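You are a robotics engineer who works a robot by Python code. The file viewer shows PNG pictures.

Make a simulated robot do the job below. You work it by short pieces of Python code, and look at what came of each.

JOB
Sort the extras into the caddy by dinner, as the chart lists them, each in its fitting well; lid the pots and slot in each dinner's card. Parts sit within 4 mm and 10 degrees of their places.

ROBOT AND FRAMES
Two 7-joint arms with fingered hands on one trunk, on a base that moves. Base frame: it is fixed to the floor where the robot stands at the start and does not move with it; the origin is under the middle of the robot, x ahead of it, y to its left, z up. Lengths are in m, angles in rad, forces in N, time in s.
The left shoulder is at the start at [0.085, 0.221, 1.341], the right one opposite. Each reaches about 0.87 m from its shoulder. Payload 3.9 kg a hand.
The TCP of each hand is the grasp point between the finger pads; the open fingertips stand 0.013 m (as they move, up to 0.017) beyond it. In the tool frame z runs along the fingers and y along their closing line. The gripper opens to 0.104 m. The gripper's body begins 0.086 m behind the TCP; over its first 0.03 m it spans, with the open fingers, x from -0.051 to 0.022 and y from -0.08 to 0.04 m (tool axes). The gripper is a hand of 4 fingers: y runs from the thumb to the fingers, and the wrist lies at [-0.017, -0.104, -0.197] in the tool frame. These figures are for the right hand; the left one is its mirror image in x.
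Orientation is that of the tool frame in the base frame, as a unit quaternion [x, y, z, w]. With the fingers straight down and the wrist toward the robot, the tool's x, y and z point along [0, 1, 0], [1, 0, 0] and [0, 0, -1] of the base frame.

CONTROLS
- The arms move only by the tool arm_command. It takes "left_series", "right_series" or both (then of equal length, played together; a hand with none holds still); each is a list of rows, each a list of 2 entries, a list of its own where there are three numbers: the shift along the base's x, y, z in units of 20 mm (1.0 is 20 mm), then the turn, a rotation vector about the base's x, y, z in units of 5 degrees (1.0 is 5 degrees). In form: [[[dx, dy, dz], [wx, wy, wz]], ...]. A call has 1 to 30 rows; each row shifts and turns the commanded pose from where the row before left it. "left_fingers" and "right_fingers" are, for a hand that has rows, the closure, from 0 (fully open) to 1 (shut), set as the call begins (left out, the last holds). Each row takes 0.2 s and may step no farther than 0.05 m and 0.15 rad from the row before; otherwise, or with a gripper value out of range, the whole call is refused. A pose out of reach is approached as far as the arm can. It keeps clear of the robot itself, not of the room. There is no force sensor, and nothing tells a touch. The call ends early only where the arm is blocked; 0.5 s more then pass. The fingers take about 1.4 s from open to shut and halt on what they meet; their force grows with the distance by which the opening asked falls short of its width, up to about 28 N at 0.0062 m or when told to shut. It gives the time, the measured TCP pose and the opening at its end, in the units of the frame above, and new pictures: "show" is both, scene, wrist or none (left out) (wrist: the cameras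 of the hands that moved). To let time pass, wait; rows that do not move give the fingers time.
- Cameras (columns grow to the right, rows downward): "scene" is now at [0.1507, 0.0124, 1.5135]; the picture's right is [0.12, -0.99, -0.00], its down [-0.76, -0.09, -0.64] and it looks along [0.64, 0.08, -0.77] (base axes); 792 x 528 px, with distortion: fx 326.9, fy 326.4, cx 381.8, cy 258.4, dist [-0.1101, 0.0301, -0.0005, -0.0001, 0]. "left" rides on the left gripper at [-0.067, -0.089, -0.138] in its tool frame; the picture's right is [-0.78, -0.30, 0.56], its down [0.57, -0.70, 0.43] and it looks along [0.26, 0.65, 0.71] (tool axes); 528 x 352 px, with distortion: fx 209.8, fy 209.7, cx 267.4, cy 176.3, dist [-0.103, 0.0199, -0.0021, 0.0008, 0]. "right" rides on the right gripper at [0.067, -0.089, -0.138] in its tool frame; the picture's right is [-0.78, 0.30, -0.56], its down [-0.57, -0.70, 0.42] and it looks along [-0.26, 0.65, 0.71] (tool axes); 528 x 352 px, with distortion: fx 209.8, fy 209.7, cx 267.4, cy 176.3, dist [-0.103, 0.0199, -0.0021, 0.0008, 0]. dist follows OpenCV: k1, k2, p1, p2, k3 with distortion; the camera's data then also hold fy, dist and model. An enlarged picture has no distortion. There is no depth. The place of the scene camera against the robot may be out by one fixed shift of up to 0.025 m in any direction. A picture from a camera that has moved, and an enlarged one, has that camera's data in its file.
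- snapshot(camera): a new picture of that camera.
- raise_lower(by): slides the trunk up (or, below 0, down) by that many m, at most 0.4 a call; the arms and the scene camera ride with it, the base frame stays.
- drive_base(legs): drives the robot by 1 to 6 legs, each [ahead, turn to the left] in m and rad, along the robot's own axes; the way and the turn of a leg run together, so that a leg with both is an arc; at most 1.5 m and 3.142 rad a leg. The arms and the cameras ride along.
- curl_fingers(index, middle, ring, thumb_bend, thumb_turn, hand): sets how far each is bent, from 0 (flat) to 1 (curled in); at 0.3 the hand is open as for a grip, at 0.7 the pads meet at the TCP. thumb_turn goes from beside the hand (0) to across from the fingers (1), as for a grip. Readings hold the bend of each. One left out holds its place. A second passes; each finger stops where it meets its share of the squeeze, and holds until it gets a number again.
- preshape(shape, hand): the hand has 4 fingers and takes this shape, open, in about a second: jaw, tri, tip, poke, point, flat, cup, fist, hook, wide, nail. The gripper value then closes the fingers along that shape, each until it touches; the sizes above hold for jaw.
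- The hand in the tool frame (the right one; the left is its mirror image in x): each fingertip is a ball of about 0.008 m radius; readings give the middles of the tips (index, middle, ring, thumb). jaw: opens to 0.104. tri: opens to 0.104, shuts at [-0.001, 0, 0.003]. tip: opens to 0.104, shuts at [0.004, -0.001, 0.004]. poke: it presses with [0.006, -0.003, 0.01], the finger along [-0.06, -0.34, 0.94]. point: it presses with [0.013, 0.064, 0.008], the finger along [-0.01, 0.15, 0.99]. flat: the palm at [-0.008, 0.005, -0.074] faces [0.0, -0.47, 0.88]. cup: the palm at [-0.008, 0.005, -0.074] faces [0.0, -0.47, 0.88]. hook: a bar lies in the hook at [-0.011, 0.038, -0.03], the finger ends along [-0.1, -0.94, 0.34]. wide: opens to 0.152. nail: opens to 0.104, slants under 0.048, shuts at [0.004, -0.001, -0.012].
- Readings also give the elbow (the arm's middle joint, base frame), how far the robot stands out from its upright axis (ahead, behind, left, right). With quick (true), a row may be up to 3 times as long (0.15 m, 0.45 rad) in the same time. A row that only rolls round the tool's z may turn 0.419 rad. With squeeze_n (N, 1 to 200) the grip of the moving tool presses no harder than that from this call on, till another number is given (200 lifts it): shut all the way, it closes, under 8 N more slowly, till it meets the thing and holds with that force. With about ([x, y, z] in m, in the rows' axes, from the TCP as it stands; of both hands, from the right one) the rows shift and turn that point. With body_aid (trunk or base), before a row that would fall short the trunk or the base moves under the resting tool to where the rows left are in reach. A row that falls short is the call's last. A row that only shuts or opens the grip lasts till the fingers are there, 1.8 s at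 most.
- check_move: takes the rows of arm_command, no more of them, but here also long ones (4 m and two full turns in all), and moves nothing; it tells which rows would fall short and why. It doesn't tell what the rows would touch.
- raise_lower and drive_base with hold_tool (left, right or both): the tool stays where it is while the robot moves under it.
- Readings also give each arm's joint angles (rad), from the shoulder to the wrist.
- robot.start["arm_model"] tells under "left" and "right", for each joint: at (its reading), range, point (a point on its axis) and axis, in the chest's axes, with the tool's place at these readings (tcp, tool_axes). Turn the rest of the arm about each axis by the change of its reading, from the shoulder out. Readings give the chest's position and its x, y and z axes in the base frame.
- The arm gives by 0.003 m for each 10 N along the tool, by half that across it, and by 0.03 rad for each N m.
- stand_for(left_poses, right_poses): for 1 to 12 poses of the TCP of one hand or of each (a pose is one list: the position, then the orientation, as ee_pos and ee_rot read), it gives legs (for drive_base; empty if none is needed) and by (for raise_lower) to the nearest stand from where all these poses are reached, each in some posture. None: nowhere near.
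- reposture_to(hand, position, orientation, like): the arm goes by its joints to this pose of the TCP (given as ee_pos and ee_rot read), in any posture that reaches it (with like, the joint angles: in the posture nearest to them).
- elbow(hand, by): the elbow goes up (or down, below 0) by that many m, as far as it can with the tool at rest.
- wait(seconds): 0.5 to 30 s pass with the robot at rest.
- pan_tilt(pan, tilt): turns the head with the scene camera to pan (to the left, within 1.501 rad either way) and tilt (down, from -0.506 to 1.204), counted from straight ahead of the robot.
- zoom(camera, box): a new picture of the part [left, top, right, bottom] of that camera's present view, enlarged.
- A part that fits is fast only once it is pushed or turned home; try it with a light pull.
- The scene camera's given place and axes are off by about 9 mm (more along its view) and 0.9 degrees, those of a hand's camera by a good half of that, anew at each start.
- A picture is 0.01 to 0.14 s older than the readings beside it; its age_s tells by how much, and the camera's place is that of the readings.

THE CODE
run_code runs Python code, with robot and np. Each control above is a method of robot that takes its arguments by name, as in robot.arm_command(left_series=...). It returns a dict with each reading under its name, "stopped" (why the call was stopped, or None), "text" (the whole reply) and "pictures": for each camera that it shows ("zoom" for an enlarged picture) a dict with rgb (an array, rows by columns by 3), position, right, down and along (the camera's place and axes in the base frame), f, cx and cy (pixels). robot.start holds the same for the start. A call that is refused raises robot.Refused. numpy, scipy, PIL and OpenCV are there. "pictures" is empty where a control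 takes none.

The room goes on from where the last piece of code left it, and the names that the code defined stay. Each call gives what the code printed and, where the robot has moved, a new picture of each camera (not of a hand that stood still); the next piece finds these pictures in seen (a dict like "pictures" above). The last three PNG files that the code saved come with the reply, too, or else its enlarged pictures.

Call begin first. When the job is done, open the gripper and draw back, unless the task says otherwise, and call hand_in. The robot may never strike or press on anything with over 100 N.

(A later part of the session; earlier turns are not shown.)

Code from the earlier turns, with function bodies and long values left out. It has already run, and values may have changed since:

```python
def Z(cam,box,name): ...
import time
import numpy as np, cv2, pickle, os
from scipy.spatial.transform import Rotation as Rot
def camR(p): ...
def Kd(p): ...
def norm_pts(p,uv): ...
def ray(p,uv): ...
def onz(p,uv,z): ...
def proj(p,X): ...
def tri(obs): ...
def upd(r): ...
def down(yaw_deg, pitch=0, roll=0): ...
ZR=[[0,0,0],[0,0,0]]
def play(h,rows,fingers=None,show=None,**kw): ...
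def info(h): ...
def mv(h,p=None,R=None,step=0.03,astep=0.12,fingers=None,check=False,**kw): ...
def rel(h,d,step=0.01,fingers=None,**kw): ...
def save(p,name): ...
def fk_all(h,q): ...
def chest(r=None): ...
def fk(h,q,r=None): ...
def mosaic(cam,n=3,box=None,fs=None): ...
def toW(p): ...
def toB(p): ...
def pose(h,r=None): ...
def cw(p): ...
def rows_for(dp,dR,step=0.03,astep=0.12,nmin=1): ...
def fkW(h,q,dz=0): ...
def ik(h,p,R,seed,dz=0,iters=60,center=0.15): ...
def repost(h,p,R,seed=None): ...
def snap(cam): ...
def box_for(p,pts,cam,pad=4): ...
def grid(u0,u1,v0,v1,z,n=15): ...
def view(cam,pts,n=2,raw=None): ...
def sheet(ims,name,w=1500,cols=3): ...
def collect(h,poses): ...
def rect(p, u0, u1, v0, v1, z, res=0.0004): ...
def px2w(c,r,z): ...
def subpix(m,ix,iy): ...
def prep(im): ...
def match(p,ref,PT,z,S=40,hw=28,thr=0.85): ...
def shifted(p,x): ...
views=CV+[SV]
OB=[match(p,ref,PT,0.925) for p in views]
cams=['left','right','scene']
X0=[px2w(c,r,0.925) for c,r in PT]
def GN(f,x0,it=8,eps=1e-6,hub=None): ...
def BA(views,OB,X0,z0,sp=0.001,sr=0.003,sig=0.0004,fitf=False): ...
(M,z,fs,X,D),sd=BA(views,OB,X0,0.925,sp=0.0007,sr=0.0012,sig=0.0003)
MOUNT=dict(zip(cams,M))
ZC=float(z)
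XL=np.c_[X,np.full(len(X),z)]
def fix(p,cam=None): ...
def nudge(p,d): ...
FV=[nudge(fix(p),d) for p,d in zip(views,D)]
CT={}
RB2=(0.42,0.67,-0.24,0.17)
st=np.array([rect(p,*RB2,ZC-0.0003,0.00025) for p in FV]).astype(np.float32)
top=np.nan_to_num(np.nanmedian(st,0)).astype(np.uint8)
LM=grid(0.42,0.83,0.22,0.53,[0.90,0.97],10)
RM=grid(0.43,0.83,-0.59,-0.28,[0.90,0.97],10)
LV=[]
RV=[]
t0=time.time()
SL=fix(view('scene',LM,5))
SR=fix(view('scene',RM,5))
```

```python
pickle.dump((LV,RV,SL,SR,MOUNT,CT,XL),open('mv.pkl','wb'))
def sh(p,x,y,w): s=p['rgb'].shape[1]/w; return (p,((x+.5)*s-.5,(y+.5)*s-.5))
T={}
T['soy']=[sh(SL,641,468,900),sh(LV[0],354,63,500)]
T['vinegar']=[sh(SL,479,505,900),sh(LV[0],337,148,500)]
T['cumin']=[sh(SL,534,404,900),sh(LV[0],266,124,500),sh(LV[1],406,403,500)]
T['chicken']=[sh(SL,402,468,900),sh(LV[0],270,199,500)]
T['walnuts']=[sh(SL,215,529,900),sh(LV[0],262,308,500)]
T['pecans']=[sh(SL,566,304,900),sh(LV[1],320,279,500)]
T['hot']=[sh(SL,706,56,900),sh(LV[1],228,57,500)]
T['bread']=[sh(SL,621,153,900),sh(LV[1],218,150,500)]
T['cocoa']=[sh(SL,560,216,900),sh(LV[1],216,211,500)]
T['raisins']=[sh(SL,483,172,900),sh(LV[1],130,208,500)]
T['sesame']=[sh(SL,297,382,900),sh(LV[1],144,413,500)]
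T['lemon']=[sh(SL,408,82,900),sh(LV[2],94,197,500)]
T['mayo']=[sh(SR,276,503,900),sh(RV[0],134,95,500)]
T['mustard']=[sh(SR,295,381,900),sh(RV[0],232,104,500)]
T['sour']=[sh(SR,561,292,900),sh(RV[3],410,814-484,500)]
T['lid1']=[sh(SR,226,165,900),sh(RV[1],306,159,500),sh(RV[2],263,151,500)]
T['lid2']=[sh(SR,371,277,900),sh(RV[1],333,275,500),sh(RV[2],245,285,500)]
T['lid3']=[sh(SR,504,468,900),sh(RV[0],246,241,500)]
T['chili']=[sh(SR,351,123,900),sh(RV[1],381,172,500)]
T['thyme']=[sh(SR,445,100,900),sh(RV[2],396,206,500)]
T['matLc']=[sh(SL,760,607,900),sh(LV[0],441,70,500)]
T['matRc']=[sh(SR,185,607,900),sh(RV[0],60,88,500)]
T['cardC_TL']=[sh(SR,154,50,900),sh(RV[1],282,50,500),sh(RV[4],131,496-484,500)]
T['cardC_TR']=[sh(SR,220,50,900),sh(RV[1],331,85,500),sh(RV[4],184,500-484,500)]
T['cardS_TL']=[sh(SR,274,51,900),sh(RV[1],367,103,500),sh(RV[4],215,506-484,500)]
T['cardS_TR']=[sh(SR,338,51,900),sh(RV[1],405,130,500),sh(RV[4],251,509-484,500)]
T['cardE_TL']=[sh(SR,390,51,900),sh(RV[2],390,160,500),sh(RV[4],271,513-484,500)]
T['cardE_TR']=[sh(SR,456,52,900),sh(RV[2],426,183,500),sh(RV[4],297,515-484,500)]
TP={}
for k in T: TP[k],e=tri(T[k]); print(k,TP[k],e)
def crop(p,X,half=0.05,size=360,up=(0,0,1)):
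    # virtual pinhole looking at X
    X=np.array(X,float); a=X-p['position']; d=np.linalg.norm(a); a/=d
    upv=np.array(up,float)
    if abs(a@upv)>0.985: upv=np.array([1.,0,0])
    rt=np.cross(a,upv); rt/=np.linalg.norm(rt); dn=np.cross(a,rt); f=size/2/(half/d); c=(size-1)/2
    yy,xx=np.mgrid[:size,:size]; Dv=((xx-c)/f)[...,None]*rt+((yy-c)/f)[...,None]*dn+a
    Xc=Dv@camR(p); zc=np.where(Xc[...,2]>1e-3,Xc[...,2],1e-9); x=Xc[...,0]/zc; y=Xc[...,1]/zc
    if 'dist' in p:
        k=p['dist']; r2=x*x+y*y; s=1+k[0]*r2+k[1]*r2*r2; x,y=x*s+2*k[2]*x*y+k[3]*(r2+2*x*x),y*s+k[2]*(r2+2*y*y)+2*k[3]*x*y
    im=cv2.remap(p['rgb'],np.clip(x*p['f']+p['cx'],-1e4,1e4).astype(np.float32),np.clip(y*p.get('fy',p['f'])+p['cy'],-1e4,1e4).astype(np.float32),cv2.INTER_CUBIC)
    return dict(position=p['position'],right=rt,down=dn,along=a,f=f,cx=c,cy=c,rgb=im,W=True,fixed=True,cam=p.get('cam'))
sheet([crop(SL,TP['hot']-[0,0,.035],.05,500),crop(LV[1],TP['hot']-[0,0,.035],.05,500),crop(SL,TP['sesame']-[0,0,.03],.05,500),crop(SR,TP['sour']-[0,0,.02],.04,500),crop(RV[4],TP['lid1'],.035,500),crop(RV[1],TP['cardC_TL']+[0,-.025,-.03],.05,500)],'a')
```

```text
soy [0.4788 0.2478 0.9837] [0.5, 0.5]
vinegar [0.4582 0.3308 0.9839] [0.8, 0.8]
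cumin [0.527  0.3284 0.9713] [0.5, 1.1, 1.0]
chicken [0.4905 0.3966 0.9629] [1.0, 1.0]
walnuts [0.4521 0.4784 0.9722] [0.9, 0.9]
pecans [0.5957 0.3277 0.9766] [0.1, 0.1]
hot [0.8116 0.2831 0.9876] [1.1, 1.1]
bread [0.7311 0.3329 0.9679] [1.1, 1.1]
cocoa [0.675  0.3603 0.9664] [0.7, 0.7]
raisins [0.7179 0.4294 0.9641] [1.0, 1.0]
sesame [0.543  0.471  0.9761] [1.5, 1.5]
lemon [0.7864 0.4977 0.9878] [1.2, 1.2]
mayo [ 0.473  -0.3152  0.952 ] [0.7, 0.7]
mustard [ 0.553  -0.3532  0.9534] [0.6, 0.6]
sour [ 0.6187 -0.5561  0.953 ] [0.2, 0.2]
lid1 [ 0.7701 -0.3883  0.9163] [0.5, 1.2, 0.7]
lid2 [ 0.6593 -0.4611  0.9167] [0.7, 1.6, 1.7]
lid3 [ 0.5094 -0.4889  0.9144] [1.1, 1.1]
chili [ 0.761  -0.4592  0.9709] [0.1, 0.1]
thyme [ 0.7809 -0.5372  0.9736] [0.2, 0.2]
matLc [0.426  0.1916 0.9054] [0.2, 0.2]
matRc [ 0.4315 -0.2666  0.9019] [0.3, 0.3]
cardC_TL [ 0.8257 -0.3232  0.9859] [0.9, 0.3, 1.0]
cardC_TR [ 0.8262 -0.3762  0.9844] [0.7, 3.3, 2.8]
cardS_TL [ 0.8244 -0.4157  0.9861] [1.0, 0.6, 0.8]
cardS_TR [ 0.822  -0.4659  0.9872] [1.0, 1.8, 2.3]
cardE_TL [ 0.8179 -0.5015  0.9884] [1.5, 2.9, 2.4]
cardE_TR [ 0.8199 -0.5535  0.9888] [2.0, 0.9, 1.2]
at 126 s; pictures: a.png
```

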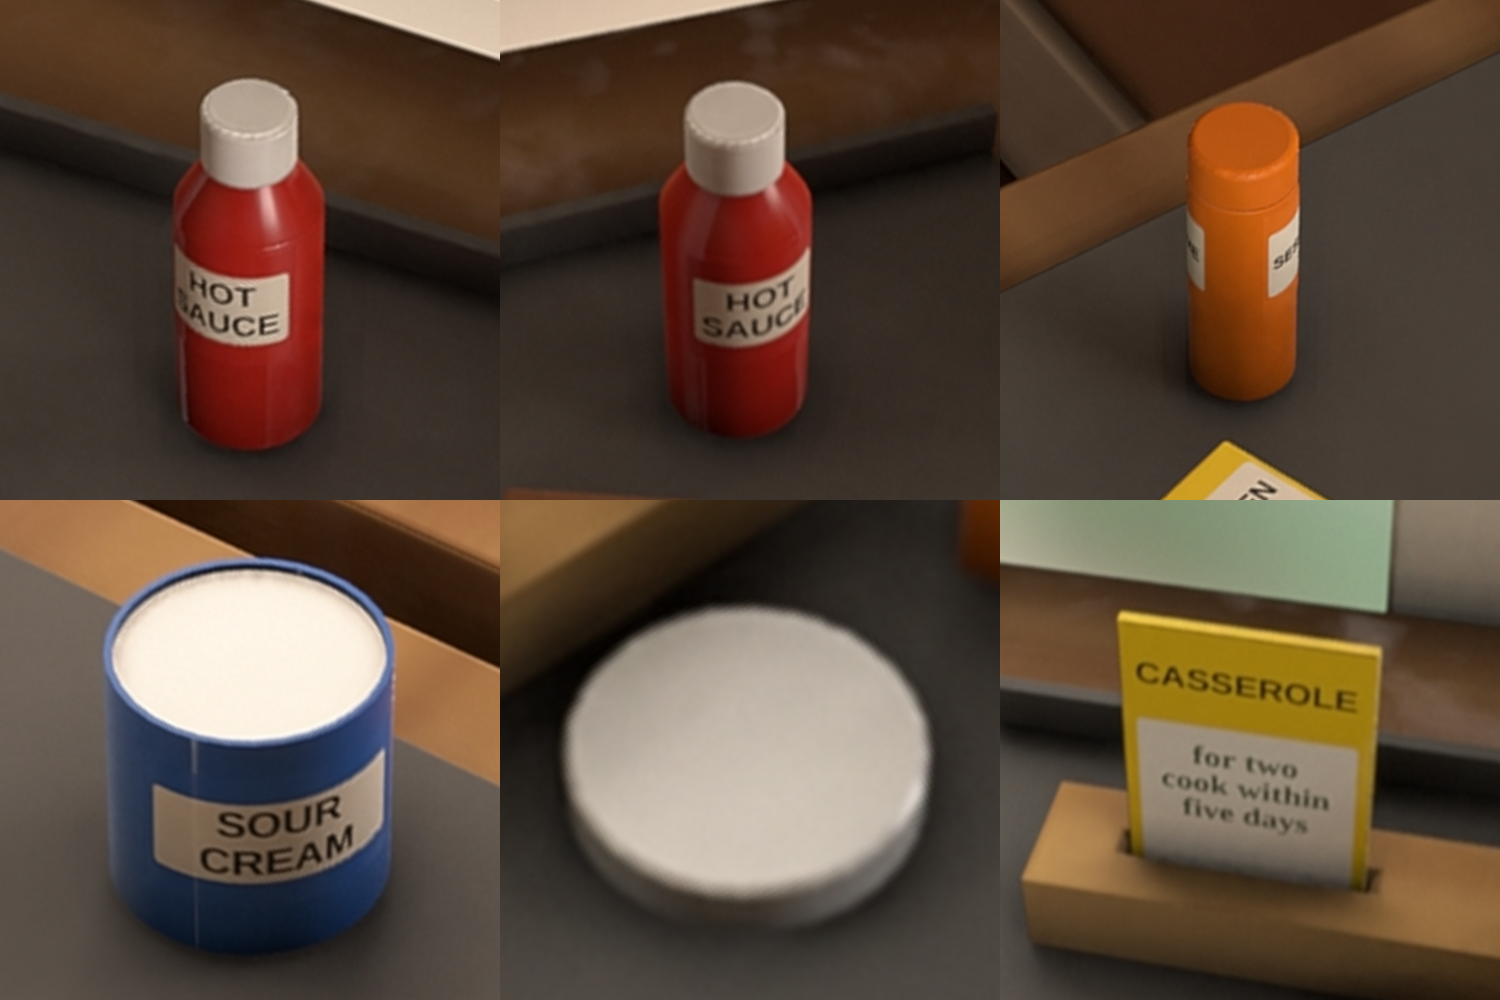

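```python
src8='''
from scipy.ndimage import map_coordinates, gaussian_filter1d
SHP=dict(bottle=[0.015,0.054,0.066,0.0095,0.081],tube=[0.011,0.069],pot=[0.023,0.048],lid=[0.025,0.011],cube=[0.034,0.034,0.060],flat=[0.016,0.050,0.068],card=[0.003,0.050,0.075])
def profile(kind,s):
    if kind=='bottle': return np.array([[0,s[0]-0.0006],[0.0008,s[0]],[s[1],s[0]],[s[2],s[3]-0.001],[s[2],s[3]],[s[4]-0.0006,s[3]],[s[4],s[3]-0.0006]]),[0,1,4,5,6]
    return np.array([[0,s[0]-0.0005],[0.0006,s[0]],[s[1]-0.0006,s[0]],[s[1],s[0]-0.0005]]),[0,1,2,3]
ISBOX=('cube','flat','card')
def mpts(kind,s,d):
    if kind in ISBOX: return d*np.array(s)
    pr,_=profile(kind,s); i=d[:,0].astype(int); t=d[:,1:2]; zr=pr[i]*(1-t)+pr[np.minimum(i+1,len(pr)-1)]*t
    return np.c_[zr[:,1]*np.cos(d[:,2]),zr[:,1]*np.sin(d[:,2]),zr[:,0]]
def inside(kind,s,P,m=0.0):
    if kind in ISBOX: return (np.abs(P[...,0])<s[0]/2-m)&(np.abs(P[...,1])<s[1]/2-m)&(P[...,2]>m)&(P[...,2]<s[2]-m)
    pr,_=profile(kind,s); r=np.interp(P[...,2],pr[:,0]+np.arange(len(pr))*1e-9,pr[:,1]); return (np.hypot(P[...,0],P[...,1])<r-m)&(P[...,2]>m)&(P[...,2]<pr[-1,0]-m)
def contour(kind,s,C,inner=True,sp=0.0015):
    D=[];Tn=[]
    if kind in ISBOX:
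        c=C-[0,0,s[2]/2]; vis=lambda ax,sg: sg*c[ax]>s[ax]/2
        for ax in range(3):
            a,b=[k for k in range(3) if k!=ax]
            for sa in(-1,1):
                for sb in(-1,1):
                    nv=int(vis(a,sa))+int(vis(b,sb))
                    if nv==0 or (nv==2 and (not inner or kind=='card')): continue
                    n=max(2,int(s[ax]/sp))
                    for t in np.linspace(-.5,.5,n+2)[1:-1]:
                        d=np.zeros(3); d[ax]=t; d[a]=sa/2; d[b]=sb/2; d[2]+=.5; D.append(d); Tn.append(np.eye(3)[ax])
        return np.array(D),np.array(Tn)
    pr,cr=profile(kind,s); rho=np.hypot(C[0],C[1]); th0=np.arctan2(C[1],C[0])
    def facing(i,z,r,th):
        if i<0: n=(-1.,0.)
        elif i>=len(pr)-1: n=(1.,0.)
        else: e=pr[i+1]-pr[i]; n=(-e[1],e[0])
        return n[0]*(C[2]-z)+n[1]*(rho*np.cos(th-th0)-r)>0
    for i in range(len(pr)-1):
        e=pr[i+1]-pr[i]
        if e[0]<0.002: continue
        cs=(pr[i,1]+e[1]/e[0]*(C[2]-pr[i,0]))/rho
        if abs(cs)>=1: continue
        for sg in(-1,1):
            th=th0+sg*np.arccos(cs)
            for t in np.linspace(0,1,int(e[0]/sp)+3)[1:-1]: D.append([i,t,th]); Tn.append([e[1]*np.cos(th),e[1]*np.sin(th),e[0]])
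    for i in range(len(pr)):
        for th in np.linspace(0,2*np.pi,int(6.28*pr[i,1]/sp),endpoint=False):
            a,b=facing(i-1,*pr[i],th),facing(i,*pr[i],th)
            if a!=b or (inner and a and b and kind=='pot' and i==2): D.append([i,0,th]); Tn.append([-np.sin(th),np.cos(th),0])
    D=np.array(D); Tn=np.array(Tn); Tn/=np.linalg.norm(Tn,axis=1)[:,None]; P=mpts(kind,s,D); dr=C-P; dr/=np.linalg.norm(dr,axis=1)[:,None]
    occ=inside(kind,s,P[:,None]+dr[:,None]*np.linspace(0.001,0.09,60)[None,:,None],0.0002).any(1)
    return D[~occ],Tn[~occ]
def pp(v,X):
    Xc=(X-v['position'])@np.array([v['right'],v['down'],v['along']]).T; return Xc[:,:2]/Xc[:,2:]*v['f']+[v['cx'],v['cy']]
def height(o): return o['s'][-1]
def centre(o): return o['p']+o['R'].apply([0,0,height(o)/2])
def occluded(X,C,others):
    occ=np.zeros(len(X),bool); dr=C-X; dr/=np.linalg.norm(dr,axis=1)[:,None]; Q=X[:,None]+dr[:,None]*np.linspace(0.002,0.2,100)[None,:,None]
    for o in others:
        if 'ball' in o:
            w=o['ball']-X; t=np.maximum(0,(w*dr).sum(1)); occ|=np.linalg.norm(w-dr*t[:,None],axis=1)<o['r']
        elif 'zmin' in o: occ|=o['fn'](Q).any(1)|o['fn'](X)
        else: occ|=inside(o['kind'],o['s'],(Q-o['p'])@o['R'].as_matrix(),-0.001).any(1)
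    return occ
def find_edges(o,v,rng,others=(),inner=True,minc=2.0):
    C=o['R'].inv().apply(v['position']-o['p']); D,Tn=contour(o['kind'],o['s'],C,inner)
    X=o['R'].apply(mpts(o['kind'],o['s'],D))+o['p']
    if len(others): k=~occluded(X,v['position'],others); D,Tn,X=D[k],Tn[k],X[k]
    if len(D)==0: return D,np.zeros((0,2)),np.zeros((0,2)),np.zeros(0)
    a=pp(v,X); t=pp(v,X+o['R'].apply(Tn)*1e-4)-a; t/=np.linalg.norm(t,axis=1)[:,None]+1e-12; n=np.c_[-t[:,1],t[:,0]]
    mm=v['f']/np.linalg.norm(centre(o)-v['position']); Rr=rng*mm; ks=np.arange(-np.ceil(Rr)-4,np.ceil(Rr)+4.01,0.5)
    if 'g' not in v: v['g']=np.sqrt(v['rgb'].astype(np.float32)*255)
    pr=0
    for off in(-2,0,2):
        Q=a[:,None]+n[:,None]*ks[None,:,None]+t[:,None]*off
        pr=pr+np.stack([map_coordinates(v['g'][...,c],[Q[...,1],Q[...,0]],order=1,cval=0) for c in range(3)],-1)/3
    bad=(pr.sum(-1)<8).any(1)
    g=gaussian_filter1d(pr,2.0,axis=1,order=1,mode='nearest')*2; lum=g.mean(-1,keepdims=True); g=np.sqrt(lum[...,0]**2+2*((g-lum)**2).sum(-1))
    pk=(g[:,1:-1]>=g[:,:-2])&(g[:,1:-1]>=g[:,2:]); sc=np.where(pk&(np.abs(ks[1:-1])<=Rr),np.sqrt(g[:,1:-1])*np.exp(-0.5*(ks[1:-1]/(Rr*0.8))**2),0)
    j=sc.argmax(1)+1; ii=np.arange(len(j)); gm=g[ii,j]; den=g[ii,j-1]-2*gm+g[ii,j+1]; dd=np.clip(0.5*(g[ii,j-1]-g[ii,j+1])/np.where(den<-1e-9,den,-1e9),-1,1)
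    ok=(sc.max(1)>0)&(gm>minc)&~bad; q=a+n*(ks[j]+dd*0.5)[:,None]
    return D[ok],q[ok],n[ok],np.minimum(1,gm[ok]/8)
def applyx(o,x):
    q=dict(o); c=centre(o); dR=Rot.from_rotvec(x[3:6]); q['R']=dR*o['R']; q['p']=c+dR.apply(o['p']-c)+x[:3]; q['s']=np.array(o['s'])+x[6:6+len(o['s'])]; return q
def fit(o,views,sig,sigs=None,rngs=(0.004,0.003,0.002,0.0012,0.0008,0.0008),others=(),inner=True,vsig=0.0004,half=None,verbose=True):
    # sig: prior sd of (x,y,z,rx,ry,rz); sigs: prior sd of the shape numbers; vsig: per-view image shift (m at the object)
    half=half or max(0.035,height(o)*0.62+0.008)
    vs=[crop(p,centre(o),half,int(2*half/0.00022)) for p in views]; ns=len(o['s']); nv=len(vs)
    vsg=np.repeat(vsig if np.ndim(vsig) else [vsig]*nv,2)
    pri=np.r_[sig,sigs if sigs is not None else np.zeros(ns),vsg]; fr=np.where(pri>0)[0]; x=np.zeros(len(pri))
    mm=[v['f']/np.linalg.norm(centre(o)-v['position']) for v in vs]; c0=[(v['cx'],v['cy']) for v in vs]
    def setv(x):
        for k,v in enumerate(vs): v['cx'],v['cy']=np.array(c0[k])+x[6+ns+2*k:8+ns+2*k]*mm[k]
    for rng in rngs:
        setv(x); q=applyx(o,x); E=[find_edges(q,v,rng,others,inner) for v in vs]
        def res(x):
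            setv(x); q=applyx(o,x)
            return np.concatenate([((pp(v,q['R'].apply(mpts(q['kind'],q['s'],D))+q['p'])-e)*n).sum(1)/m if len(D) else np.zeros(0) for v,(D,e,n,w),m in zip(vs,E,mm)])
        w0=np.concatenate([e[3] for e in E]); r=res(x); J=np.array([(res(x+np.eye(len(x))[i]*1e-6)-r)/1e-6 for i in fr]).T; dx=np.zeros(len(fr))
        for it in range(10):
            c=max(0.00025,rng*0.35*(0.85**it)); w=w0/(1+((r+J@dx)/c)**2)/0.0008**2
            A=J.T@(J*w[:,None])+np.diag(1/pri[fr]**2); dx=-np.linalg.solve(A,J.T@(w*r)+x[fr]/pri[fr]**2)
        x[fr]+=dx
    r=res(x); q=applyx(o,x); sd=np.zeros(len(x)); sd[fr]=np.sqrt(np.diag(np.linalg.inv(A))); ims=[]
    for v,(D,e,n,w) in zip(vs,E):
        im=v['rgb'].copy(); C=q['R'].inv().apply(v['position']-q['p']); D2,_=contour(q['kind'],q['s'],C,inner,0.002)
        for a in pp(v,q['R'].apply(mpts(q['kind'],q['s'],D2))+q['p']): cv2.circle(im,(int(round(a[0]*8)),int(round(a[1]*8))),10,(0,255,255),-1,cv2.LINE_AA,3)
        ims.append(im)
    q['ims']=ims; q['sd']=sd[:6]; q['vshift']=x[6+ns:].reshape(-1,2); q['inl']=[int((np.abs(rr)<0.0004).sum()) for rr in np.split(r,np.cumsum([len(e[0]) for e in E])[:-1])]
    if verbose: show(q)
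    return q
def yaw_of(R): M=R.as_matrix(); return np.degrees(np.arctan2(M[1,0],M[0,0]))
def show(o):
    zz=o['R'].apply([0,0,1]); print(o.get('name'),'p',o['p'],'yaw %.1f'%yaw_of(o['R']),'lean(deg u,v)',np.round(np.degrees(zz[:2]),1),'s',np.round(np.array(o['s'])*1000,1),'inl',o.get('inl'),'sd',np.round(o.get('sd',np.zeros(1))*1000,1))
def mk(name,kind,p,yaw=0): return dict(name=name,kind=kind,s=np.array(SHP[kind]),p=np.array(p,float),R=Rot.from_euler('z',yaw,degrees=True))
'''
open('h8.py','w').write(src8); exec(src8)
ZM=0.904
def yawfrom(p,a,b,z,w):
    A=onz(*sh(p,*a,w),z);B=onz(*sh(p,*b,w),z); d=B-A; return (np.degrees(np.arctan2(d[1],d[0]))-90+90)%180-90
kinds=dict(hot='bottle',lemon='bottle',vinegar='bottle',soy='bottle',cumin='tube',sesame='tube',thyme='tube',chicken='cube',bread='cube',raisins='cube',cocoa='cube',walnuts='flat',pecans='flat',chili='flat',mayo='pot',mustard='pot',sour='pot',lid1='lid',lid2='lid',lid3='lid')
yw=dict(chicken=yawfrom(SL,(372,452),(434,435),.964,900),bread=yawfrom(SL,(620,132),(651,142),.964,900),raisins=yawfrom(SL,(453,170),(500,150),.964,900),cocoa=yawfrom(SL,(537,201),(586,199),.964,900),walnuts=yawfrom(SL,(177,517),(266,514),.972,900),pecans=yawfrom(SL,(556,280),(597,318),.972,900),chili=yawfrom(SR,(334,100),(382,139),.972,900))
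print(yw)
OBJ={k:mk(k,kinds[k],[TP[k][0],TP[k][1],ZM],yw.get(k,0)) for k in kinds}
t0=time.time(); out=[]
for k,vs_ in [('vinegar',[SL,LV[0],LV[4]]),('cumin',[SL,LV[0],LV[1]]),('chicken',[SL,LV[0],LV[1]]),('pecans',[SL,LV[1],LV[4]])]:
    o=OBJ[k]; q=fit(o,vs_,[.003,.003,.003,0,0,.1 if o['kind'] in ISBOX else 0],[.002]*len(o['s']),others=[OBJ[j] for j in OBJ if j!=k],vsig=[.0015,.0005,.0005]); out+=q['ims']; print(q['vshift'].ravel()*1000)
print(time.time()-t0); sheet(out,'a',cols=6,w=1800)
```

```text
{'chicken': np.float64(17.817574144371918), 'bread': np.float64(-22.302919877317095), 'raisins': np.float64(35.008362067585466), 'cocoa': np.float64(2.142592525149439), 'walnuts': np.float64(0.9751081313705754), 'pecans': np.float64(-40.50666028304528), 'chili': np.float64(-63.28814133535488)}
vinegar p [0.4585 0.3307 0.9071] yaw 0.0 lean(deg u,v) [0. 0.] s [15.  55.1 66.3  9.7 78.9] inl [175, 175, 174] sd [0.3 0.4 0.8 0.  0.  0. ]
[-0.3447 -0.1113  0.4596 -0.0834  0.1949 -0.0984]
cumin p [0.5266 0.329  0.9076] yaw 0.0 lean(deg u,v) [0. 0.] s [10.9 65.1] inl [130, 101, 130] sd [0.4 0.4 1.2 0.  0.  0. ]
[-0.1473 -0.0209 -0.0995 -0.2938 -0.1411  0.3017]
chicken p [0.4913 0.396  0.9066] yaw 18.0 lean(deg u,v) [0. 0.] s [33.5 33.9 57.9] inl [191, 184, 162] sd [0.3 0.3 1.2 0.  0.  3.8]
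[ 0.072   0.106  -0.3508 -0.0268 -0.2976  0.0517]
pecans p [0.5978 0.3283 0.9057] yaw -40.9 lean(deg u,v) [0. 0.] s [15.5 47.3 66.5] inl [208, 168, 121] sd [0.4 0.4 1.1 0.  0.  2.9]
[-0.2993 -0.6917  0.2923  0.3008  0.5154 -0.1671]
3.521116256713867
at 126 s; pictures: a.png
```

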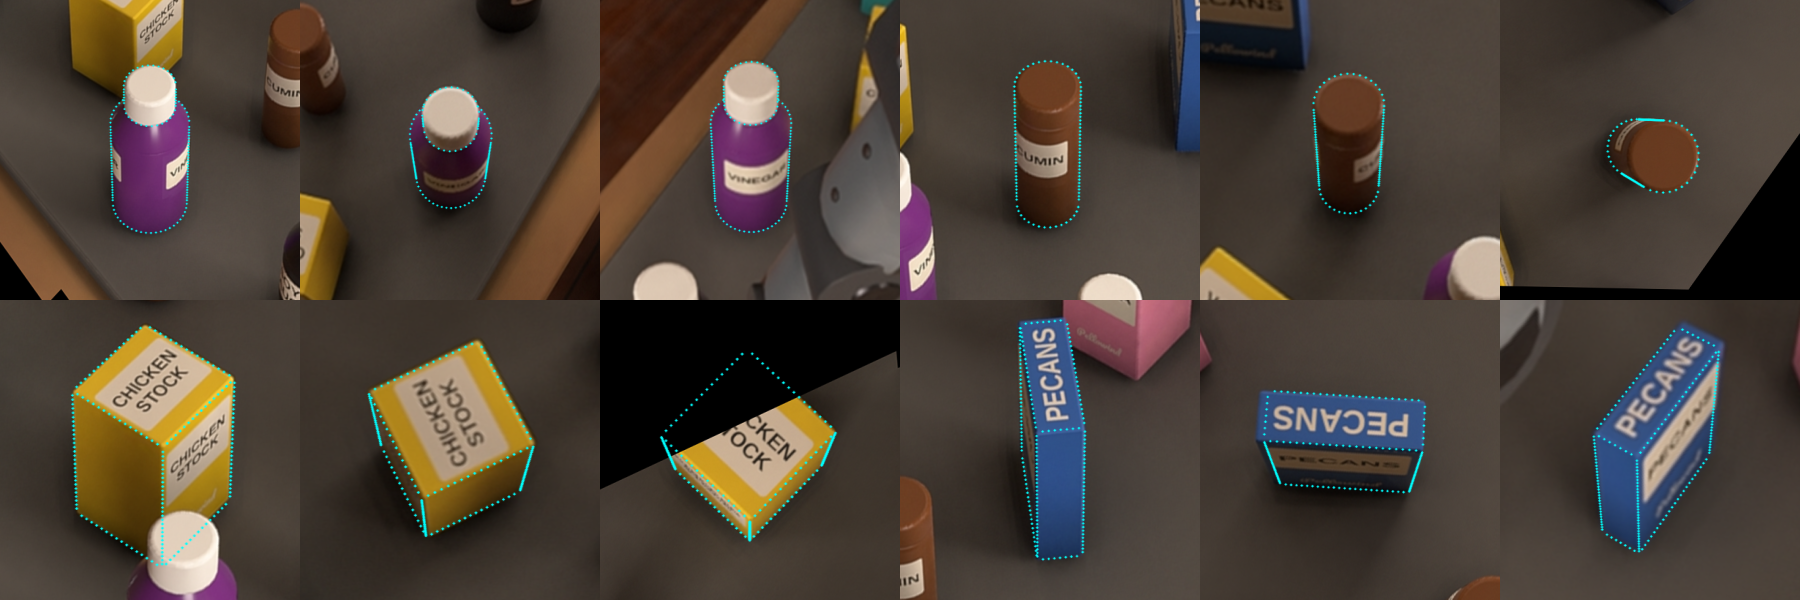

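```python
src8=src8.replace("""    j=sc.argmax(1)+1;""","""    if o.get('col') is not None and o['kind'] in ISBOX:
        lin=pr**2; ch=lin/(lin.sum(-1,keepdims=True)+1e-6); pc=1/(1+(np.linalg.norm(ch-o['col'],axis=-1)/o.get('ctol',0.10))**4)
        nv=((np.abs(np.abs(D-[0,0,.5])-.5)<1e-9)&(np.sign(D-[0,0,.5])*(C-[0,0,o['s'][2]/2])>np.array(o['s'])/2)).sum(1)
        sg=np.sign(((a-pp(v,centre(o)[None]))*n).sum(1))[:,None]; ix=np.arange(len(ks))[None]; rr=np.arange(len(a))[:,None]
        at=lambda d: pc[rr,np.clip(ix+(sg*d*mm*2).astype(int),0,len(ks)-1)]
        sil=at(-0.0007)*(1-np.maximum(np.maximum(at(0.0009),at(0.002)),at(0.003))); inn=at(-0.0007)*at(0.0007)
        wc=np.where((nv==2)[:,None],inn,sil); sc=sc*(0.1+wc[:,1:-1]); g=g*(0.35+0.65*wc[rr[:,0],sc.argmax(1)+1])[:,None]
    j=sc.argmax(1)+1;""")
open('h8.py','w').write(src8); exec(src8)
def getcol(o,p):
    v=crop(p,centre(o),0.05,400); C=o['R'].inv().apply(v['position']-o['p']); D,_=contour(o['kind'],o['s'],C,False)
    P=mpts(o['kind'],o['s'],D); P=(P-[0,0,height(o)/2])*0.88+[0,0,height(o)/2]; a=pp(v,o['R'].apply(P)+o['p']).round().astype(int); c=v['rgb'][a[:,1],a[:,0]].astype(float); return np.median(c/(c.sum(1,keepdims=True)+1e-6),0)
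VS=dict(hot=[SL,LV[1],LV[2],LV[3],LV[4]],lemon=[SL,LV[2],LV[3],LV[4]],vinegar=[SL,LV[0],LV[4]],soy=[SL,LV[0],LV[4]],cumin=[SL,LV[0],LV[1]],sesame=[SL,LV[1]],chicken=[SL,LV[0],LV[1]],bread=[SL,LV[1],LV[2],LV[4]],raisins=[SL,LV[1],LV[2],LV[3]],cocoa=[SL,LV[1],LV[2],LV[4]],walnuts=[SL,LV[0],LV[4]],pecans=[SL,LV[1],LV[2],LV[3],LV[4]],
 chili=[SR,RV[1],RV[2],RV[4]],thyme=[SR,RV[2],RV[4]],mayo=[SR,RV[0],RV[4]],mustard=[SR,RV[0],RV[1]],sour=[SR,RV[2],RV[3]],lid1=[SR,RV[1],RV[2],RV[3],RV[4]],lid2=[SR,RV[1],RV[2],RV[4]],lid3=[SR,RV[0]])
SHP.update(bottle=[0.015,0.055,0.066,0.0096,0.079],tube=[0.011,0.066],cube=[0.034,0.034,0.058],flat=[0.016,0.050,0.067])
out=[]
for k in kinds:
    o=mk(k,kinds[k],[TP[k][0],TP[k][1],0.906],yw.get(k,0)); o['col']=getcol(o,VS[k][0])
    q=fit(o,VS[k],[.003,.003,.002,0,0,.1 if o['kind'] in ISBOX else 0],[.002]*len(o['s']),others=[OBJ[j] for j in OBJ if j!=k],vsig=[.0012]+[.0005]*(len(VS[k])-1)); out+=q['ims'][:2]; OBJ[k]=q; print('   ',np.round(q['vshift'].ravel()*1000,1))
sheet(out,'a',cols=8,w=1920)
```

```text
hot p [0.8165 0.2855 0.907 ] yaw 0.0 lean(deg u,v) [0. 0.] s [15.2 55.  65.7  9.7 78.5] inl [175, 175, 129, 166, 158] sd [0.5 0.2 0.7 0.  0.  0. ]
    [-0.2  0.7  1.   0.   0.   0.4 -1.1 -0.1  0.9 -0.6]
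lemon p [0.7913 0.5005 0.9073] yaw 0.0 lean(deg u,v) [0. 0.] s [14.6 56.3 66.2  9.3 79.7] inl [153, 136, 143, 110] sd [0.6 0.6 0.9 0.  0.  0. ]
    [ 0.5  0.7 -0.1  0.4 -0.2 -0.7  0.6  0.1]
vinegar p [0.4585 0.3307 0.9072] yaw 0.0 lean(deg u,v) [0. 0.] s [15.  55.2 66.3  9.7 78.8] inl [176, 175, 174] sd [0.3 0.4 0.8 0.  0.  0. ]
    [-0.3 -0.1  0.5 -0.1  0.2 -0.1]
soy p [0.4791 0.2475 0.9073] yaw 0.0 lean(deg u,v) [0. 0.] s [14.8 55.4 66.1  9.7 78.9] inl [168, 155, 162] sd [0.3 0.4 0.8 0.  0.  0. ]
    [-0.6 -0.   0.4 -0.2  0.2  0.1]
cumin p [0.5266 0.329  0.9078] yaw 0.0 lean(deg u,v) [0. 0.] s [10.9 64.9] inl [131, 103, 129] sd [0.4 0.4 1.1 0.  0.  0. ]
    [-0.1  0.  -0.1 -0.3 -0.1  0.3]
sesame p [0.5444 0.4754 0.9075] yaw 0.0 lean(deg u,v) [0. 0.] s [11.1 64.4] inl [127, 132] sd [0.4 0.8 1.5 0.  0.  0. ]
    [-0.  -0.5 -0.  -0.2]
thyme p [ 0.7835 -0.5396  0.9078] yaw 0.0 lean(deg u,v) [0. 0.] s [11.  64.9] inl [114, 92, 47] sd [0.7 0.7 1.  0.  0.  0. ]
    [-0.2  0.5  0.2  0.3 -0.3 -0.5]
chicken p [0.4913 0.3959 0.9076] yaw 18.6 lean(deg u,v) [0. 0.] s [33.7 33.5 57.7] inl [187, 179, 149] sd [0.3 0.3 1.  0.  0.  3.8]
    [-0.1  0.5 -0.2 -0.1 -0.2  0. ]
bread p [0.7323 0.335  0.9037] yaw -18.5 lean(deg u,v) [0. 0.] s [34.9 34.5 55.8] inl [86, 98, 56, 22] sd [0.5 0.3 1.3 0.  0.  6.6]
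    [ 0.8  1.  -0.2 -0.1 -0.   0.2  0.1 -0. ]
raisins p [0.7192 0.4322 0.9068] yaw 31.9 lean(deg u,v) [0. 0.] s [32.5 33.6 58.7] inl [186, 187, 160, 151] sd [0.5 0.4 1.  0.  0.  3.7]
    [ 0.4  0.9  0.6  0.5 -0.5  0.  -0.3 -0.7]
cocoa p [0.6766 0.3626 0.9061] yaw 6.0 lean(deg u,v) [0. 0.] s [33.7 33.7 58. ] inl [181, 213, 226, 176] sd [0.4 0.3 0.7 0.  0.  3.3]
    [-0.3  0.3  0.6  0.4 -0.3  0.8  0.7 -0.4]
walnuts p [0.4528 0.4786 0.9063] yaw 1.5 lean(deg u,v) [0. 0.] s [15.5 49.5 66.6] inl [241, 200, 125] sd [0.3 0.5 0.8 0.  0.  2.9]
    [-0.2  0.2 -0.3  0.2  0.2  0.1]
pecans p [0.5986 0.33   0.9063] yaw -40.8 lean(deg u,v) [0. 0.] s [15.5 49.7 65.6] inl [213, 174, 195, 161, 138] sd [0.2 0.3 0.8 0.  0.  2.4]
    [ 0.3  0.2  0.9 -0.3  0.1  0.4 -0.  -0.9  0.5  0.3]
chili p [ 0.7599 -0.4575  0.9069] yaw -66.9 lean(deg u,v) [0. 0.] s [15.7 49.6 65.8] inl [218, 226, 200, 147] sd [0.5 0.4 0.8 0.  0.  3.3]
    [-0.2  0.3 -0.3 -0.   0.2  0.5 -0.2 -0.3]
mayo p [ 0.4739 -0.3154  0.9037] yaw 0.0 lean(deg u,v) [0. 0.] s [21.6 48. ] inl [153, 147, 86] sd [0.3 0.4 0.8 0.  0.  0. ]
    [-0.6 -0.3 -0.1  0.4  0.2  0.3]
mustard p [ 0.5547 -0.3544  0.9068] yaw 0.0 lean(deg u,v) [0. 0.] s [23.2 45.6] inl [199, 172, 183] sd [0.4 0.3 0.8 0.  0.  0. ]
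    [-0.3 -0.4  0.2  0.3 -0.3 -0.1]
sour p [ 0.6189 -0.5577  0.9076] yaw 0.0 lean(deg u,v) [0. 0.] s [22.9 46.1] inl [182, 101, 138] sd [0.3 0.7 1.  0.  0.  0. ]
    [-0.8 -0.1  0.3 -0.1 -0.1 -0.1]
lid1 p [ 0.7705 -0.3889  0.9064] yaw 0.0 lean(deg u,v) [0. 0.] s [25.7 10. ] inl [111, 112, 113, 109, 97] sd [0.5 0.3 0.7 0.  0.  0. ]
    [-0.1  0.4  0.1 -0.2  0.1  0.6  0.1  0.4 -0.6 -0.5]
lid2 p [ 0.6605 -0.4621  0.9068] yaw 0.0 lean(deg u,v) [0. 0.] s [25.6  9.4] inl [116, 116, 119, 98] sd [0.3 0.4 0.8 0.  0.  0. ]
    [-0.1  0.5 -0.1 -0.3  0.2  0.9 -0.7 -0. ]
lid3 p [ 0.5091 -0.4889  0.9063] yaw 0.0 lean(deg u,v) [0. 0.] s [25.6  9.5] inl [115, 106] sd [0.7 0.6 1.3 0.  0.  0. ]
    [-1.1  0.3  0.2  0.1]
at 126 s; pictures: a.png
```

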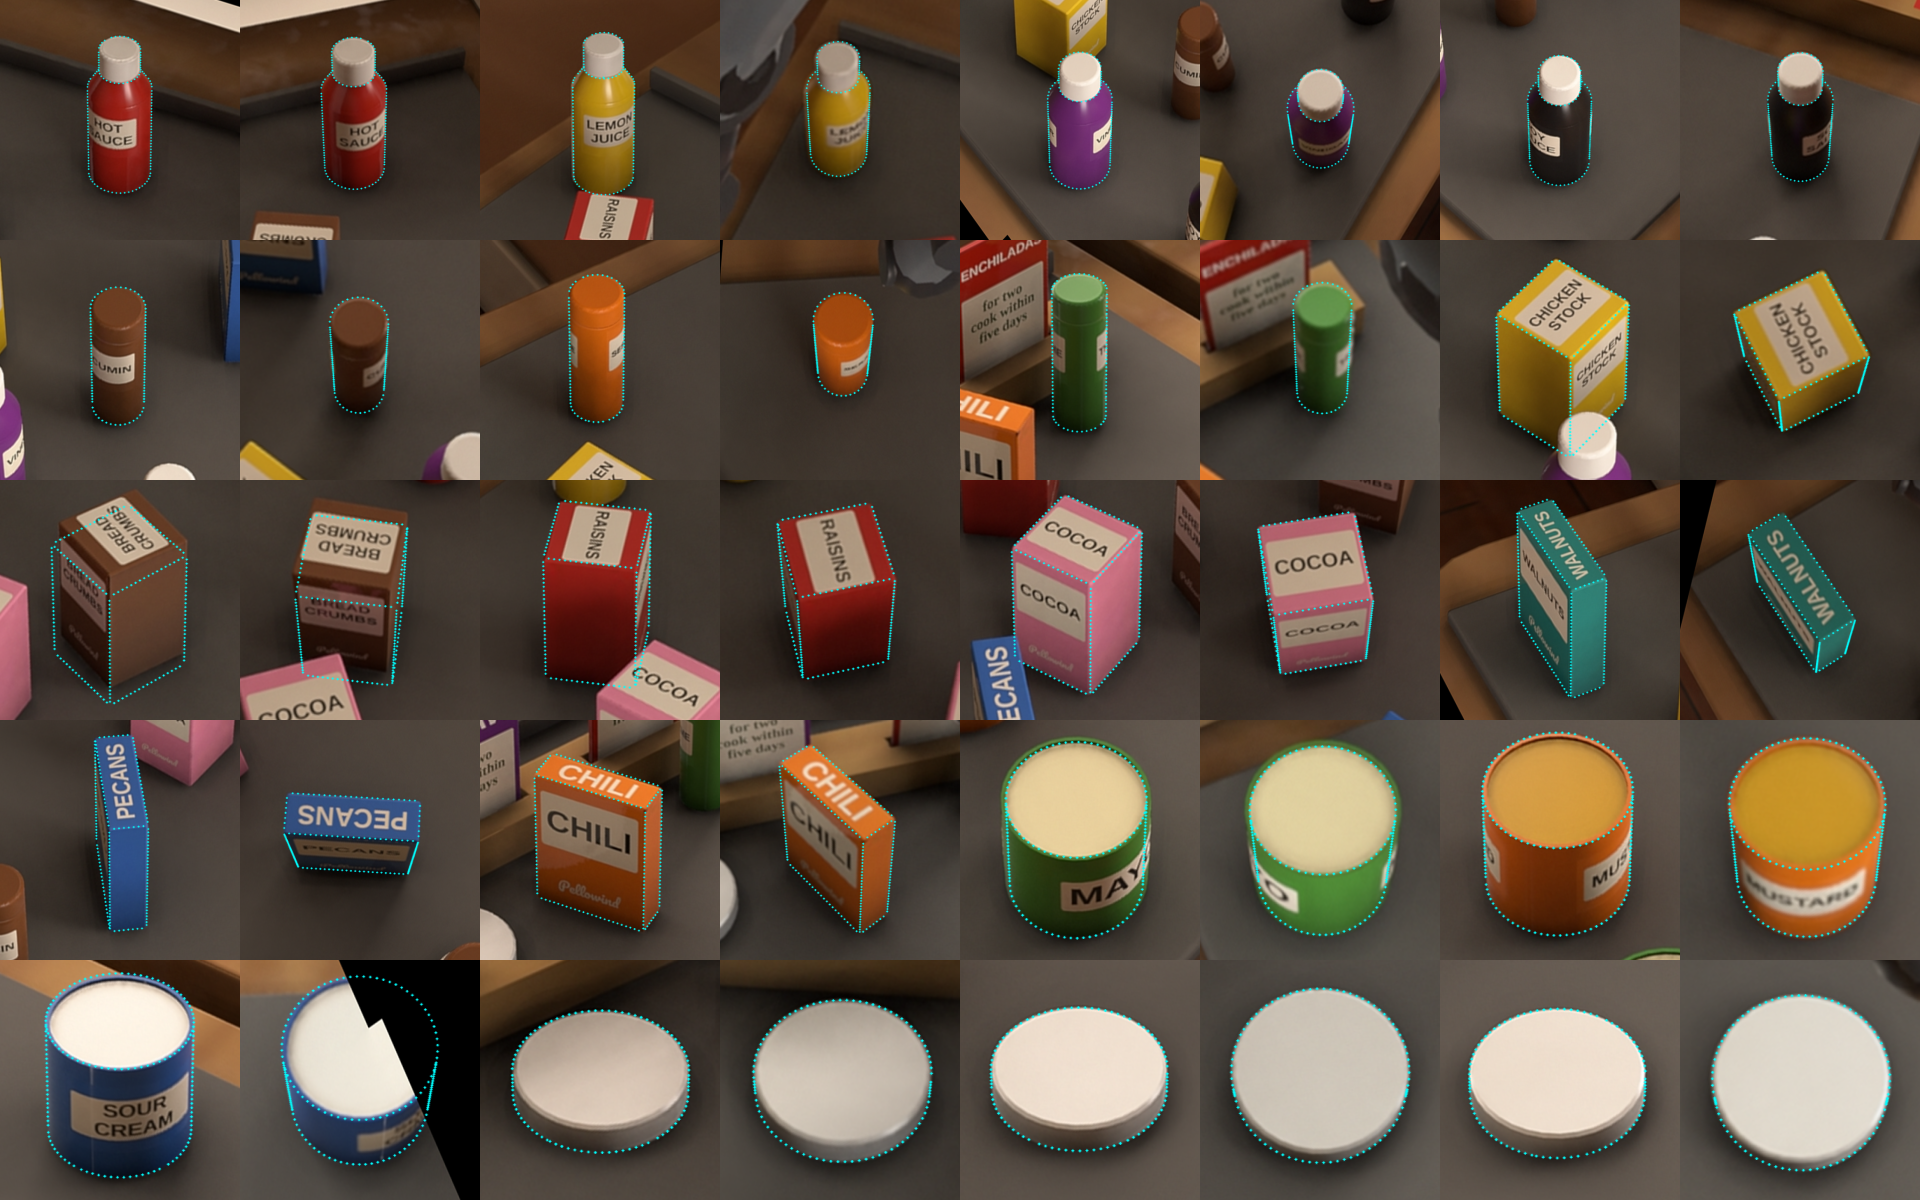

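```python
ZM=0.9068
SHP.update(bottle=[0.015,0.0555,0.0665,0.0096,0.0792],tube=[0.011,0.0655],cube=[0.0337,0.0337,0.058],flat=[0.0157,0.0497,0.066],pot=[0.0231,0.046],lid=[0.0255,0.0098])
out=[]
for k in kinds:
    o=dict(OBJ[k]); o['s']=np.array(SHP[o['kind']]); o['p']=np.r_[o['p'][:2],ZM]
    if k=='bread': o['p']=np.array([0.7335,0.3335,ZM]); o['R']=Rot.from_euler('z',-25,degrees=True); o['ctol']=0.12
    q=fit(o,VS[k],[.003,.003,0,0,0,.1 if o['kind'] in ISBOX else 0],others=[OBJ[j] for j in OBJ if j!=k],vsig=[.0012]+[.0005]*(len(VS[k])-1),rngs=(.003,.002,.0012,.0008,.0008)); OBJ[k]=q
    if k in('bread','mayo'): out+=q['ims'][:3]
for k,c,yy in (('cardC',(0.826,-0.349),0),('cardS',(0.8235,-0.4405),-2),('cardE',(0.819,-0.528),0)):
    o=mk(k,'card',[c[0],c[1],0.9115],yy)
    hold=dict(zmin=1,fn=lambda Q:(Q[...,2]<0.932)&(Q[...,0]>0.8))
    q=fit(o,[SR,RV[1],RV[2],RV[4]],[.003,.003,.002,0.03,0.05,.05],[.001,.002,0],others=[hold,OBJ['chili'],OBJ['thyme']],vsig=[.0012,.0005,.0005,.0005]); OBJ[k]=q; out+=q['ims']
sheet(out,'a',cols=6,w=1800)
r=mv('left',[0.52,0.10,1.16],down(-90)); info('left')
FT={}
ims=[]
for shp in ('jaw','tri','tip','nail'):
    r=upd(robot.preshape(shape=shp,hand='left')); FT[shp]=[]
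    for c in (0,0.3,0.5,0.65,0.8,1.0):
        r=play('left',[ZR],fingers=c); FT[shp].append((c,r['left_width'],np.array(r['left_fingertips']),r['left_bend']))
        print(shp,c,r['left_width'],r['left_fingertips'],r['left_bend'])
        if c==0.65: ims.append(crop(fix(view('scene',np.array([0.52,0.10,1.2])+0.09*(np.random.rand(200,3)*2-1),2.5)),[0.52,0.12,1.21],0.09,450))
sheet(ims,'b',cols=4,w=1800)
```

```text
hot p [0.8162 0.2855 0.9068] yaw 0.0 lean(deg u,v) [0. 0.] s [15.  55.5 66.5  9.6 79.2] inl [172, 175, 131, 141, 142] sd [0.3 0.2 0.  0.  0.  0. ]
lemon p [0.792  0.5011 0.9068] yaw 0.0 lean(deg u,v) [0. 0.] s [15.  55.5 66.5  9.6 79.2] inl [167, 114, 157, 140] sd [0.3 0.3 0.  0.  0.  0. ]
vinegar p [0.4585 0.3307 0.9068] yaw 0.0 lean(deg u,v) [0. 0.] s [15.  55.5 66.5  9.6 79.2] inl [177, 176, 177] sd [0.3 0.4 0.  0.  0.  0. ]
soy p [0.4791 0.2474 0.9068] yaw 0.0 lean(deg u,v) [0. 0.] s [15.  55.5 66.5  9.6 79.2] inl [167, 156, 170] sd [0.3 0.4 0.  0.  0.  0. ]
cumin p [0.5267 0.329  0.9068] yaw 0.0 lean(deg u,v) [0. 0.] s [11.  65.5] inl [131, 93, 131] sd [0.3 0.3 0.  0.  0.  0. ]
sesame p [0.5445 0.4755 0.9068] yaw 0.0 lean(deg u,v) [0. 0.] s [11.  65.5] inl [113, 127] sd [0.4 0.5 0.  0.  0.  0. ]
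thyme p [ 0.7838 -0.5399  0.9068] yaw 0.0 lean(deg u,v) [0. 0.] s [11.  65.5] inl [109, 94, 45] sd [0.4 0.4 0.  0.  0.  0. ]
chicken p [0.4914 0.3958 0.9068] yaw 18.6 lean(deg u,v) [0. 0.] s [33.7 33.7 58. ] inl [201, 180, 165] sd [0.3 0.3 0.  0.  0.  3.8]
bread p [0.7337 0.3355 0.9068] yaw -22.2 lean(deg u,v) [0. 0.] s [33.7 33.7 58. ] inl [192, 68, 77, 31] sd [0.4 0.3 0.  0.  0.  5.4]
raisins p [0.7195 0.4324 0.9068] yaw 32.2 lean(deg u,v) [0. 0.] s [33.7 33.7 58. ] inl [147, 149, 120, 128] sd [0.3 0.3 0.  0.  0.  3.7]
cocoa p [0.6764 0.3626 0.9068] yaw 6.0 lean(deg u,v) [0. 0.] s [33.7 33.7 58. ] inl [179, 225, 224, 184] sd [0.3 0.3 0.  0.  0.  3.3]
walnuts p [0.4529 0.4787 0.9068] yaw 1.3 lean(deg u,v) [0. 0.] s [15.7 49.7 66. ] inl [237, 214, 152] sd [0.3 0.4 0.  0.  0.  2.5]
pecans p [0.5986 0.33   0.9068] yaw -40.7 lean(deg u,v) [0. 0.] s [15.7 49.7 66. ] inl [218, 186, 188, 184, 152] sd [0.2 0.2 0.  0.  0.  2.4]
chili p [ 0.7599 -0.4574  0.9068] yaw -66.9 lean(deg u,v) [0. 0.] s [15.7 49.7 66. ] inl [217, 237, 202, 146] sd [0.3 0.3 0.  0.  0.  3. ]
mayo p [ 0.4738 -0.3154  0.9068] yaw 0.0 lean(deg u,v) [0. 0.] s [23.1 46. ] inl [196, 158, 81] sd [0.4 0.4 0.  0.  0.  0. ]
mustard p [ 0.5546 -0.3545  0.9068] yaw 0.0 lean(deg u,v) [0. 0.] s [23.1 46. ] inl [191, 176, 182] sd [0.3 0.3 0.  0.  0.  0. ]
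sour p [ 0.6189 -0.5583  0.9068] yaw 0.0 lean(deg u,v) [0. 0.] s [23.1 46. ] inl [185, 104, 135] sd [0.3 0.4 0.  0.  0.  0. ]
lid1 p [ 0.7702 -0.3889  0.9068] yaw 0.0 lean(deg u,v) [0. 0.] s [25.5  9.8] inl [110, 113, 88, 105, 72] sd [0.3 0.3 0.  0.  0.  0. ]
lid2 p [ 0.6604 -0.462   0.9068] yaw 0.0 lean(deg u,v) [0. 0.] s [25.5  9.8] inl [115, 117, 111, 85] sd [0.3 0.3 0.  0.  0.  0. ]
lid3 p [ 0.5088 -0.4888  0.9068] yaw 0.0 lean(deg u,v) [0. 0.] s [25.5  9.8] inl [113, 106] sd [0.5 0.5 0.  0.  0.  0. ]
cardC p [ 0.8231 -0.3487  0.9136] yaw -1.1 lean(deg u,v) [-0.3 -0. ] s [ 2.6 49.1 75. ] inl [104, 98, 70, 100] sd [0.7 0.3 0.7 3.6 8.9 6.1]
cardS p [ 0.8239 -0.4399  0.911 ] yaw -1.5 lean(deg u,v) [-0.4  0.1] s [ 3.  47.6 75. ] inl [87, 72, 74, 76] sd [ 0.7  0.4  0.9  7.2 14.1  9. ]
cardE p [ 0.8207 -0.5302  0.9105] yaw -1.4 lean(deg u,v) [-0.5  0.4] s [ 2.7 49.2 75. ] inl [106, 61, 91, 73] sd [ 0.8  0.6  0.8  8.3 11.8 10.1]
left t 129.4 pos [0.5186 0.1017 1.1601] yaw -90.4 z [-0.0012  0.0062 -1.    ] w 0.1039 q [2.042, 1.445, -1.972, 2.236, 2.388, -0.717, -0.834] elb [0.2801, 0.3132, 1.4942]
jaw 0 0.1039 [[-0.0119, 0.0589, 0.0036], [0.0111, 0.0607, 0.0041], [0.0352, 0.0599, 0.0003], [0.0004, -0.0599, -0.0001]] [0.3, 0.3, 0.3, 0.3, 0.98]
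jaw 0.3 0.0694 [[-0.0113, 0.043, 0.0036], [0.0113, 0.0428, 0.0042], [0.0329, 0.0441, 0.0003], [-0.0004, -0.0425, 0.0025]] [0.43, 0.43, 0.42, 0.44, 0.99]
jaw 0.5 0.0484 [[-0.0095, 0.0327, 0.0032], [0.0111, 0.0344, 0.0038], [0.0323, 0.0338, -0.0005], [-0.0003, -0.0314, 0.0028]] [0.52, 0.5, 0.5, 0.52, 1.0]
jaw 0.65 0.0352 [[-0.0093, 0.0256, 0.0035], [0.0115, 0.0261, 0.0039], [0.0323, 0.0254, -0.0002], [0.0, -0.0252, 0.0019]] [0.57, 0.56, 0.56, 0.56, 1.0]
jaw 0.8 0.0206 [[-0.0074, 0.0144, 0.0031], [0.0111, 0.0175, 0.0029], [0.0306, 0.0194, 0.0], [0.0001, -0.0148, 0.0018]] [0.65, 0.64, 0.62, 0.63, 1.0]
jaw 1.0 0.0001 [[-0.0073, 0.0049, 0.0038], [0.0108, 0.0041, 0.0043], [0.0302, 0.0052, 0.0008], [0.0008, -0.0042, 0.0018]] [0.7, 0.71, 0.71, 0.7, 1.0]
tri 0 0.097 [[-0.0125, 0.0592, 0.003], [0.0105, 0.06, 0.0042], [0.0296, -0.0065, -0.0537], [-0.0003, -0.0597, 0.0009]] [0.3, 0.3, 0.95, 0.36, 0.98]
tri 0.3 0.0725 [[-0.011, 0.0439, 0.0046], [0.0112, 0.0448, 0.0036], [0.0296, -0.0065, -0.0537], [-0.0001, -0.045, 0.0024]] [0.42, 0.42, 0.95, 0.43, 0.99]
tri 0.5 0.051 [[-0.0096, 0.0333, 0.0047], [0.0111, 0.034, 0.0039], [0.03, -0.0072, -0.0532], [-0.0001, -0.0346, 0.0032]] [0.5, 0.5, 0.95, 0.5, 1.0]
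tri 0.65 0.036 [[-0.0094, 0.0256, 0.004], [0.0113, 0.0255, 0.0045], [0.0304, -0.0069, -0.054], [-0.0002, -0.0269, 0.0029]] [0.56, 0.56, 0.95, 0.56, 1.0]
tri 0.8 0.0186 [[-0.0082, 0.0179, 0.0042], [0.0106, 0.0175, 0.004], [0.0304, -0.0069, -0.054], [0.0, -0.0177, 0.0027]] [0.62, 0.62, 0.95, 0.64, 1.0]
tri 1.0 0.0 [[-0.0071, 0.0055, 0.0039], [0.0106, 0.003, 0.001], [0.0294, -0.0068, -0.0555], [0.0004, -0.0029, 0.0026]] [0.7, 0.72, 0.96, 0.7, 1.0]
tip 0 0.1023 [[-0.0126, 0.0574, 0.0028], [0.0112, -0.0036, -0.0457], [0.0307, -0.0073, -0.0539], [0.0004, -0.0597, 0.001]] [0.31, 0.93, 0.95, 0.3, 0.98]
tip 0.3 0.0717 [[-0.0113, 0.0409, 0.0042], [0.0113, -0.0031, -0.0459], [0.0307, -0.0073, -0.0539], [0.0004, -0.0435, 0.0027]] [0.44, 0.93, 0.95, 0.42, 0.99]
tip 0.5 0.0491 [[-0.0097, 0.031, 0.0036], [0.0113, -0.004, -0.0462], [0.0307, -0.0073, -0.0539], [0.0005, -0.0342, 0.0021]] [0.51, 0.93, 0.95, 0.51, 1.0]
tip 0.65 0.0337 [[-0.0094, 0.025, 0.0039], [0.0113, -0.004, -0.0462], [0.0307, -0.0073, -0.0539], [0.0002, -0.0277, 0.0034]] [0.57, 0.93, 0.95, 0.57, 1.0]
tip 0.8 0.0225 [[-0.007, 0.0147, 0.0028], [0.0113, -0.004, -0.0462], [0.0307, -0.0073, -0.0539], [0.0002, -0.0167, 0.0021]] [0.65, 0.93, 0.95, 0.61, 1.0]
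tip 1.0 0.0 [[-0.007, 0.003, 0.0041], [0.0107, -0.0044, -0.0468], [0.0307, -0.0073, -0.0539], [-0.0003, -0.0072, 0.0032]] [0.7, 0.93, 0.95, 0.7, 1.0]
nail 0 0.0957 [[-0.0117, 0.0579, 0.0036], [0.011, -0.003, -0.0461], [0.0307, -0.0073, -0.0539], [0.0001, -0.0591, 0.0014]] [0.31, 0.93, 0.95, 0.36, 0.97]
nail 0.3 0.0728 [[-0.0108, 0.0425, 0.0041], [0.011, -0.003, -0.0461], [0.0307, -0.0073, -0.0539], [0.0004, -0.0442, 0.0031]] [0.43, 0.93, 0.95, 0.42, 0.99]
nail 0.5 0.0525 [[-0.0101, 0.0309, -0.0087], [0.0107, -0.0029, -0.0464], [0.0295, -0.0069, -0.0551], [-0.0013, -0.0309, -0.0104]] [0.6, 0.94, 0.96, 0.39, 1.0]
nail 0.65 0.033 [[-0.0092, 0.0208, -0.0131], [0.0107, -0.0029, -0.0464], [0.0295, -0.0069, -0.0551], [-0.0007, -0.0241, -0.0137]] [0.71, 0.93, 0.96, 0.49, 1.0]
nail 0.8 0.0203 [[-0.009, 0.0161, -0.0118], [0.0108, -0.0033, -0.0462], [0.0297, -0.0079, -0.0541], [-0.0011, -0.019, -0.0129]] [0.72, 0.93, 0.95, 0.5, 1.0]
nail 1.0 0.0003 [[-0.0067, 0.003, -0.0129], [0.0104, -0.0026, -0.0475], [0.0307, -0.0069, -0.0553], [0.0004, -0.0056, -0.0126]] [0.77, 0.94, 0.96, 0.56, 1.0]
at 160 s; pictures: scene, left, a.png, b.png
```

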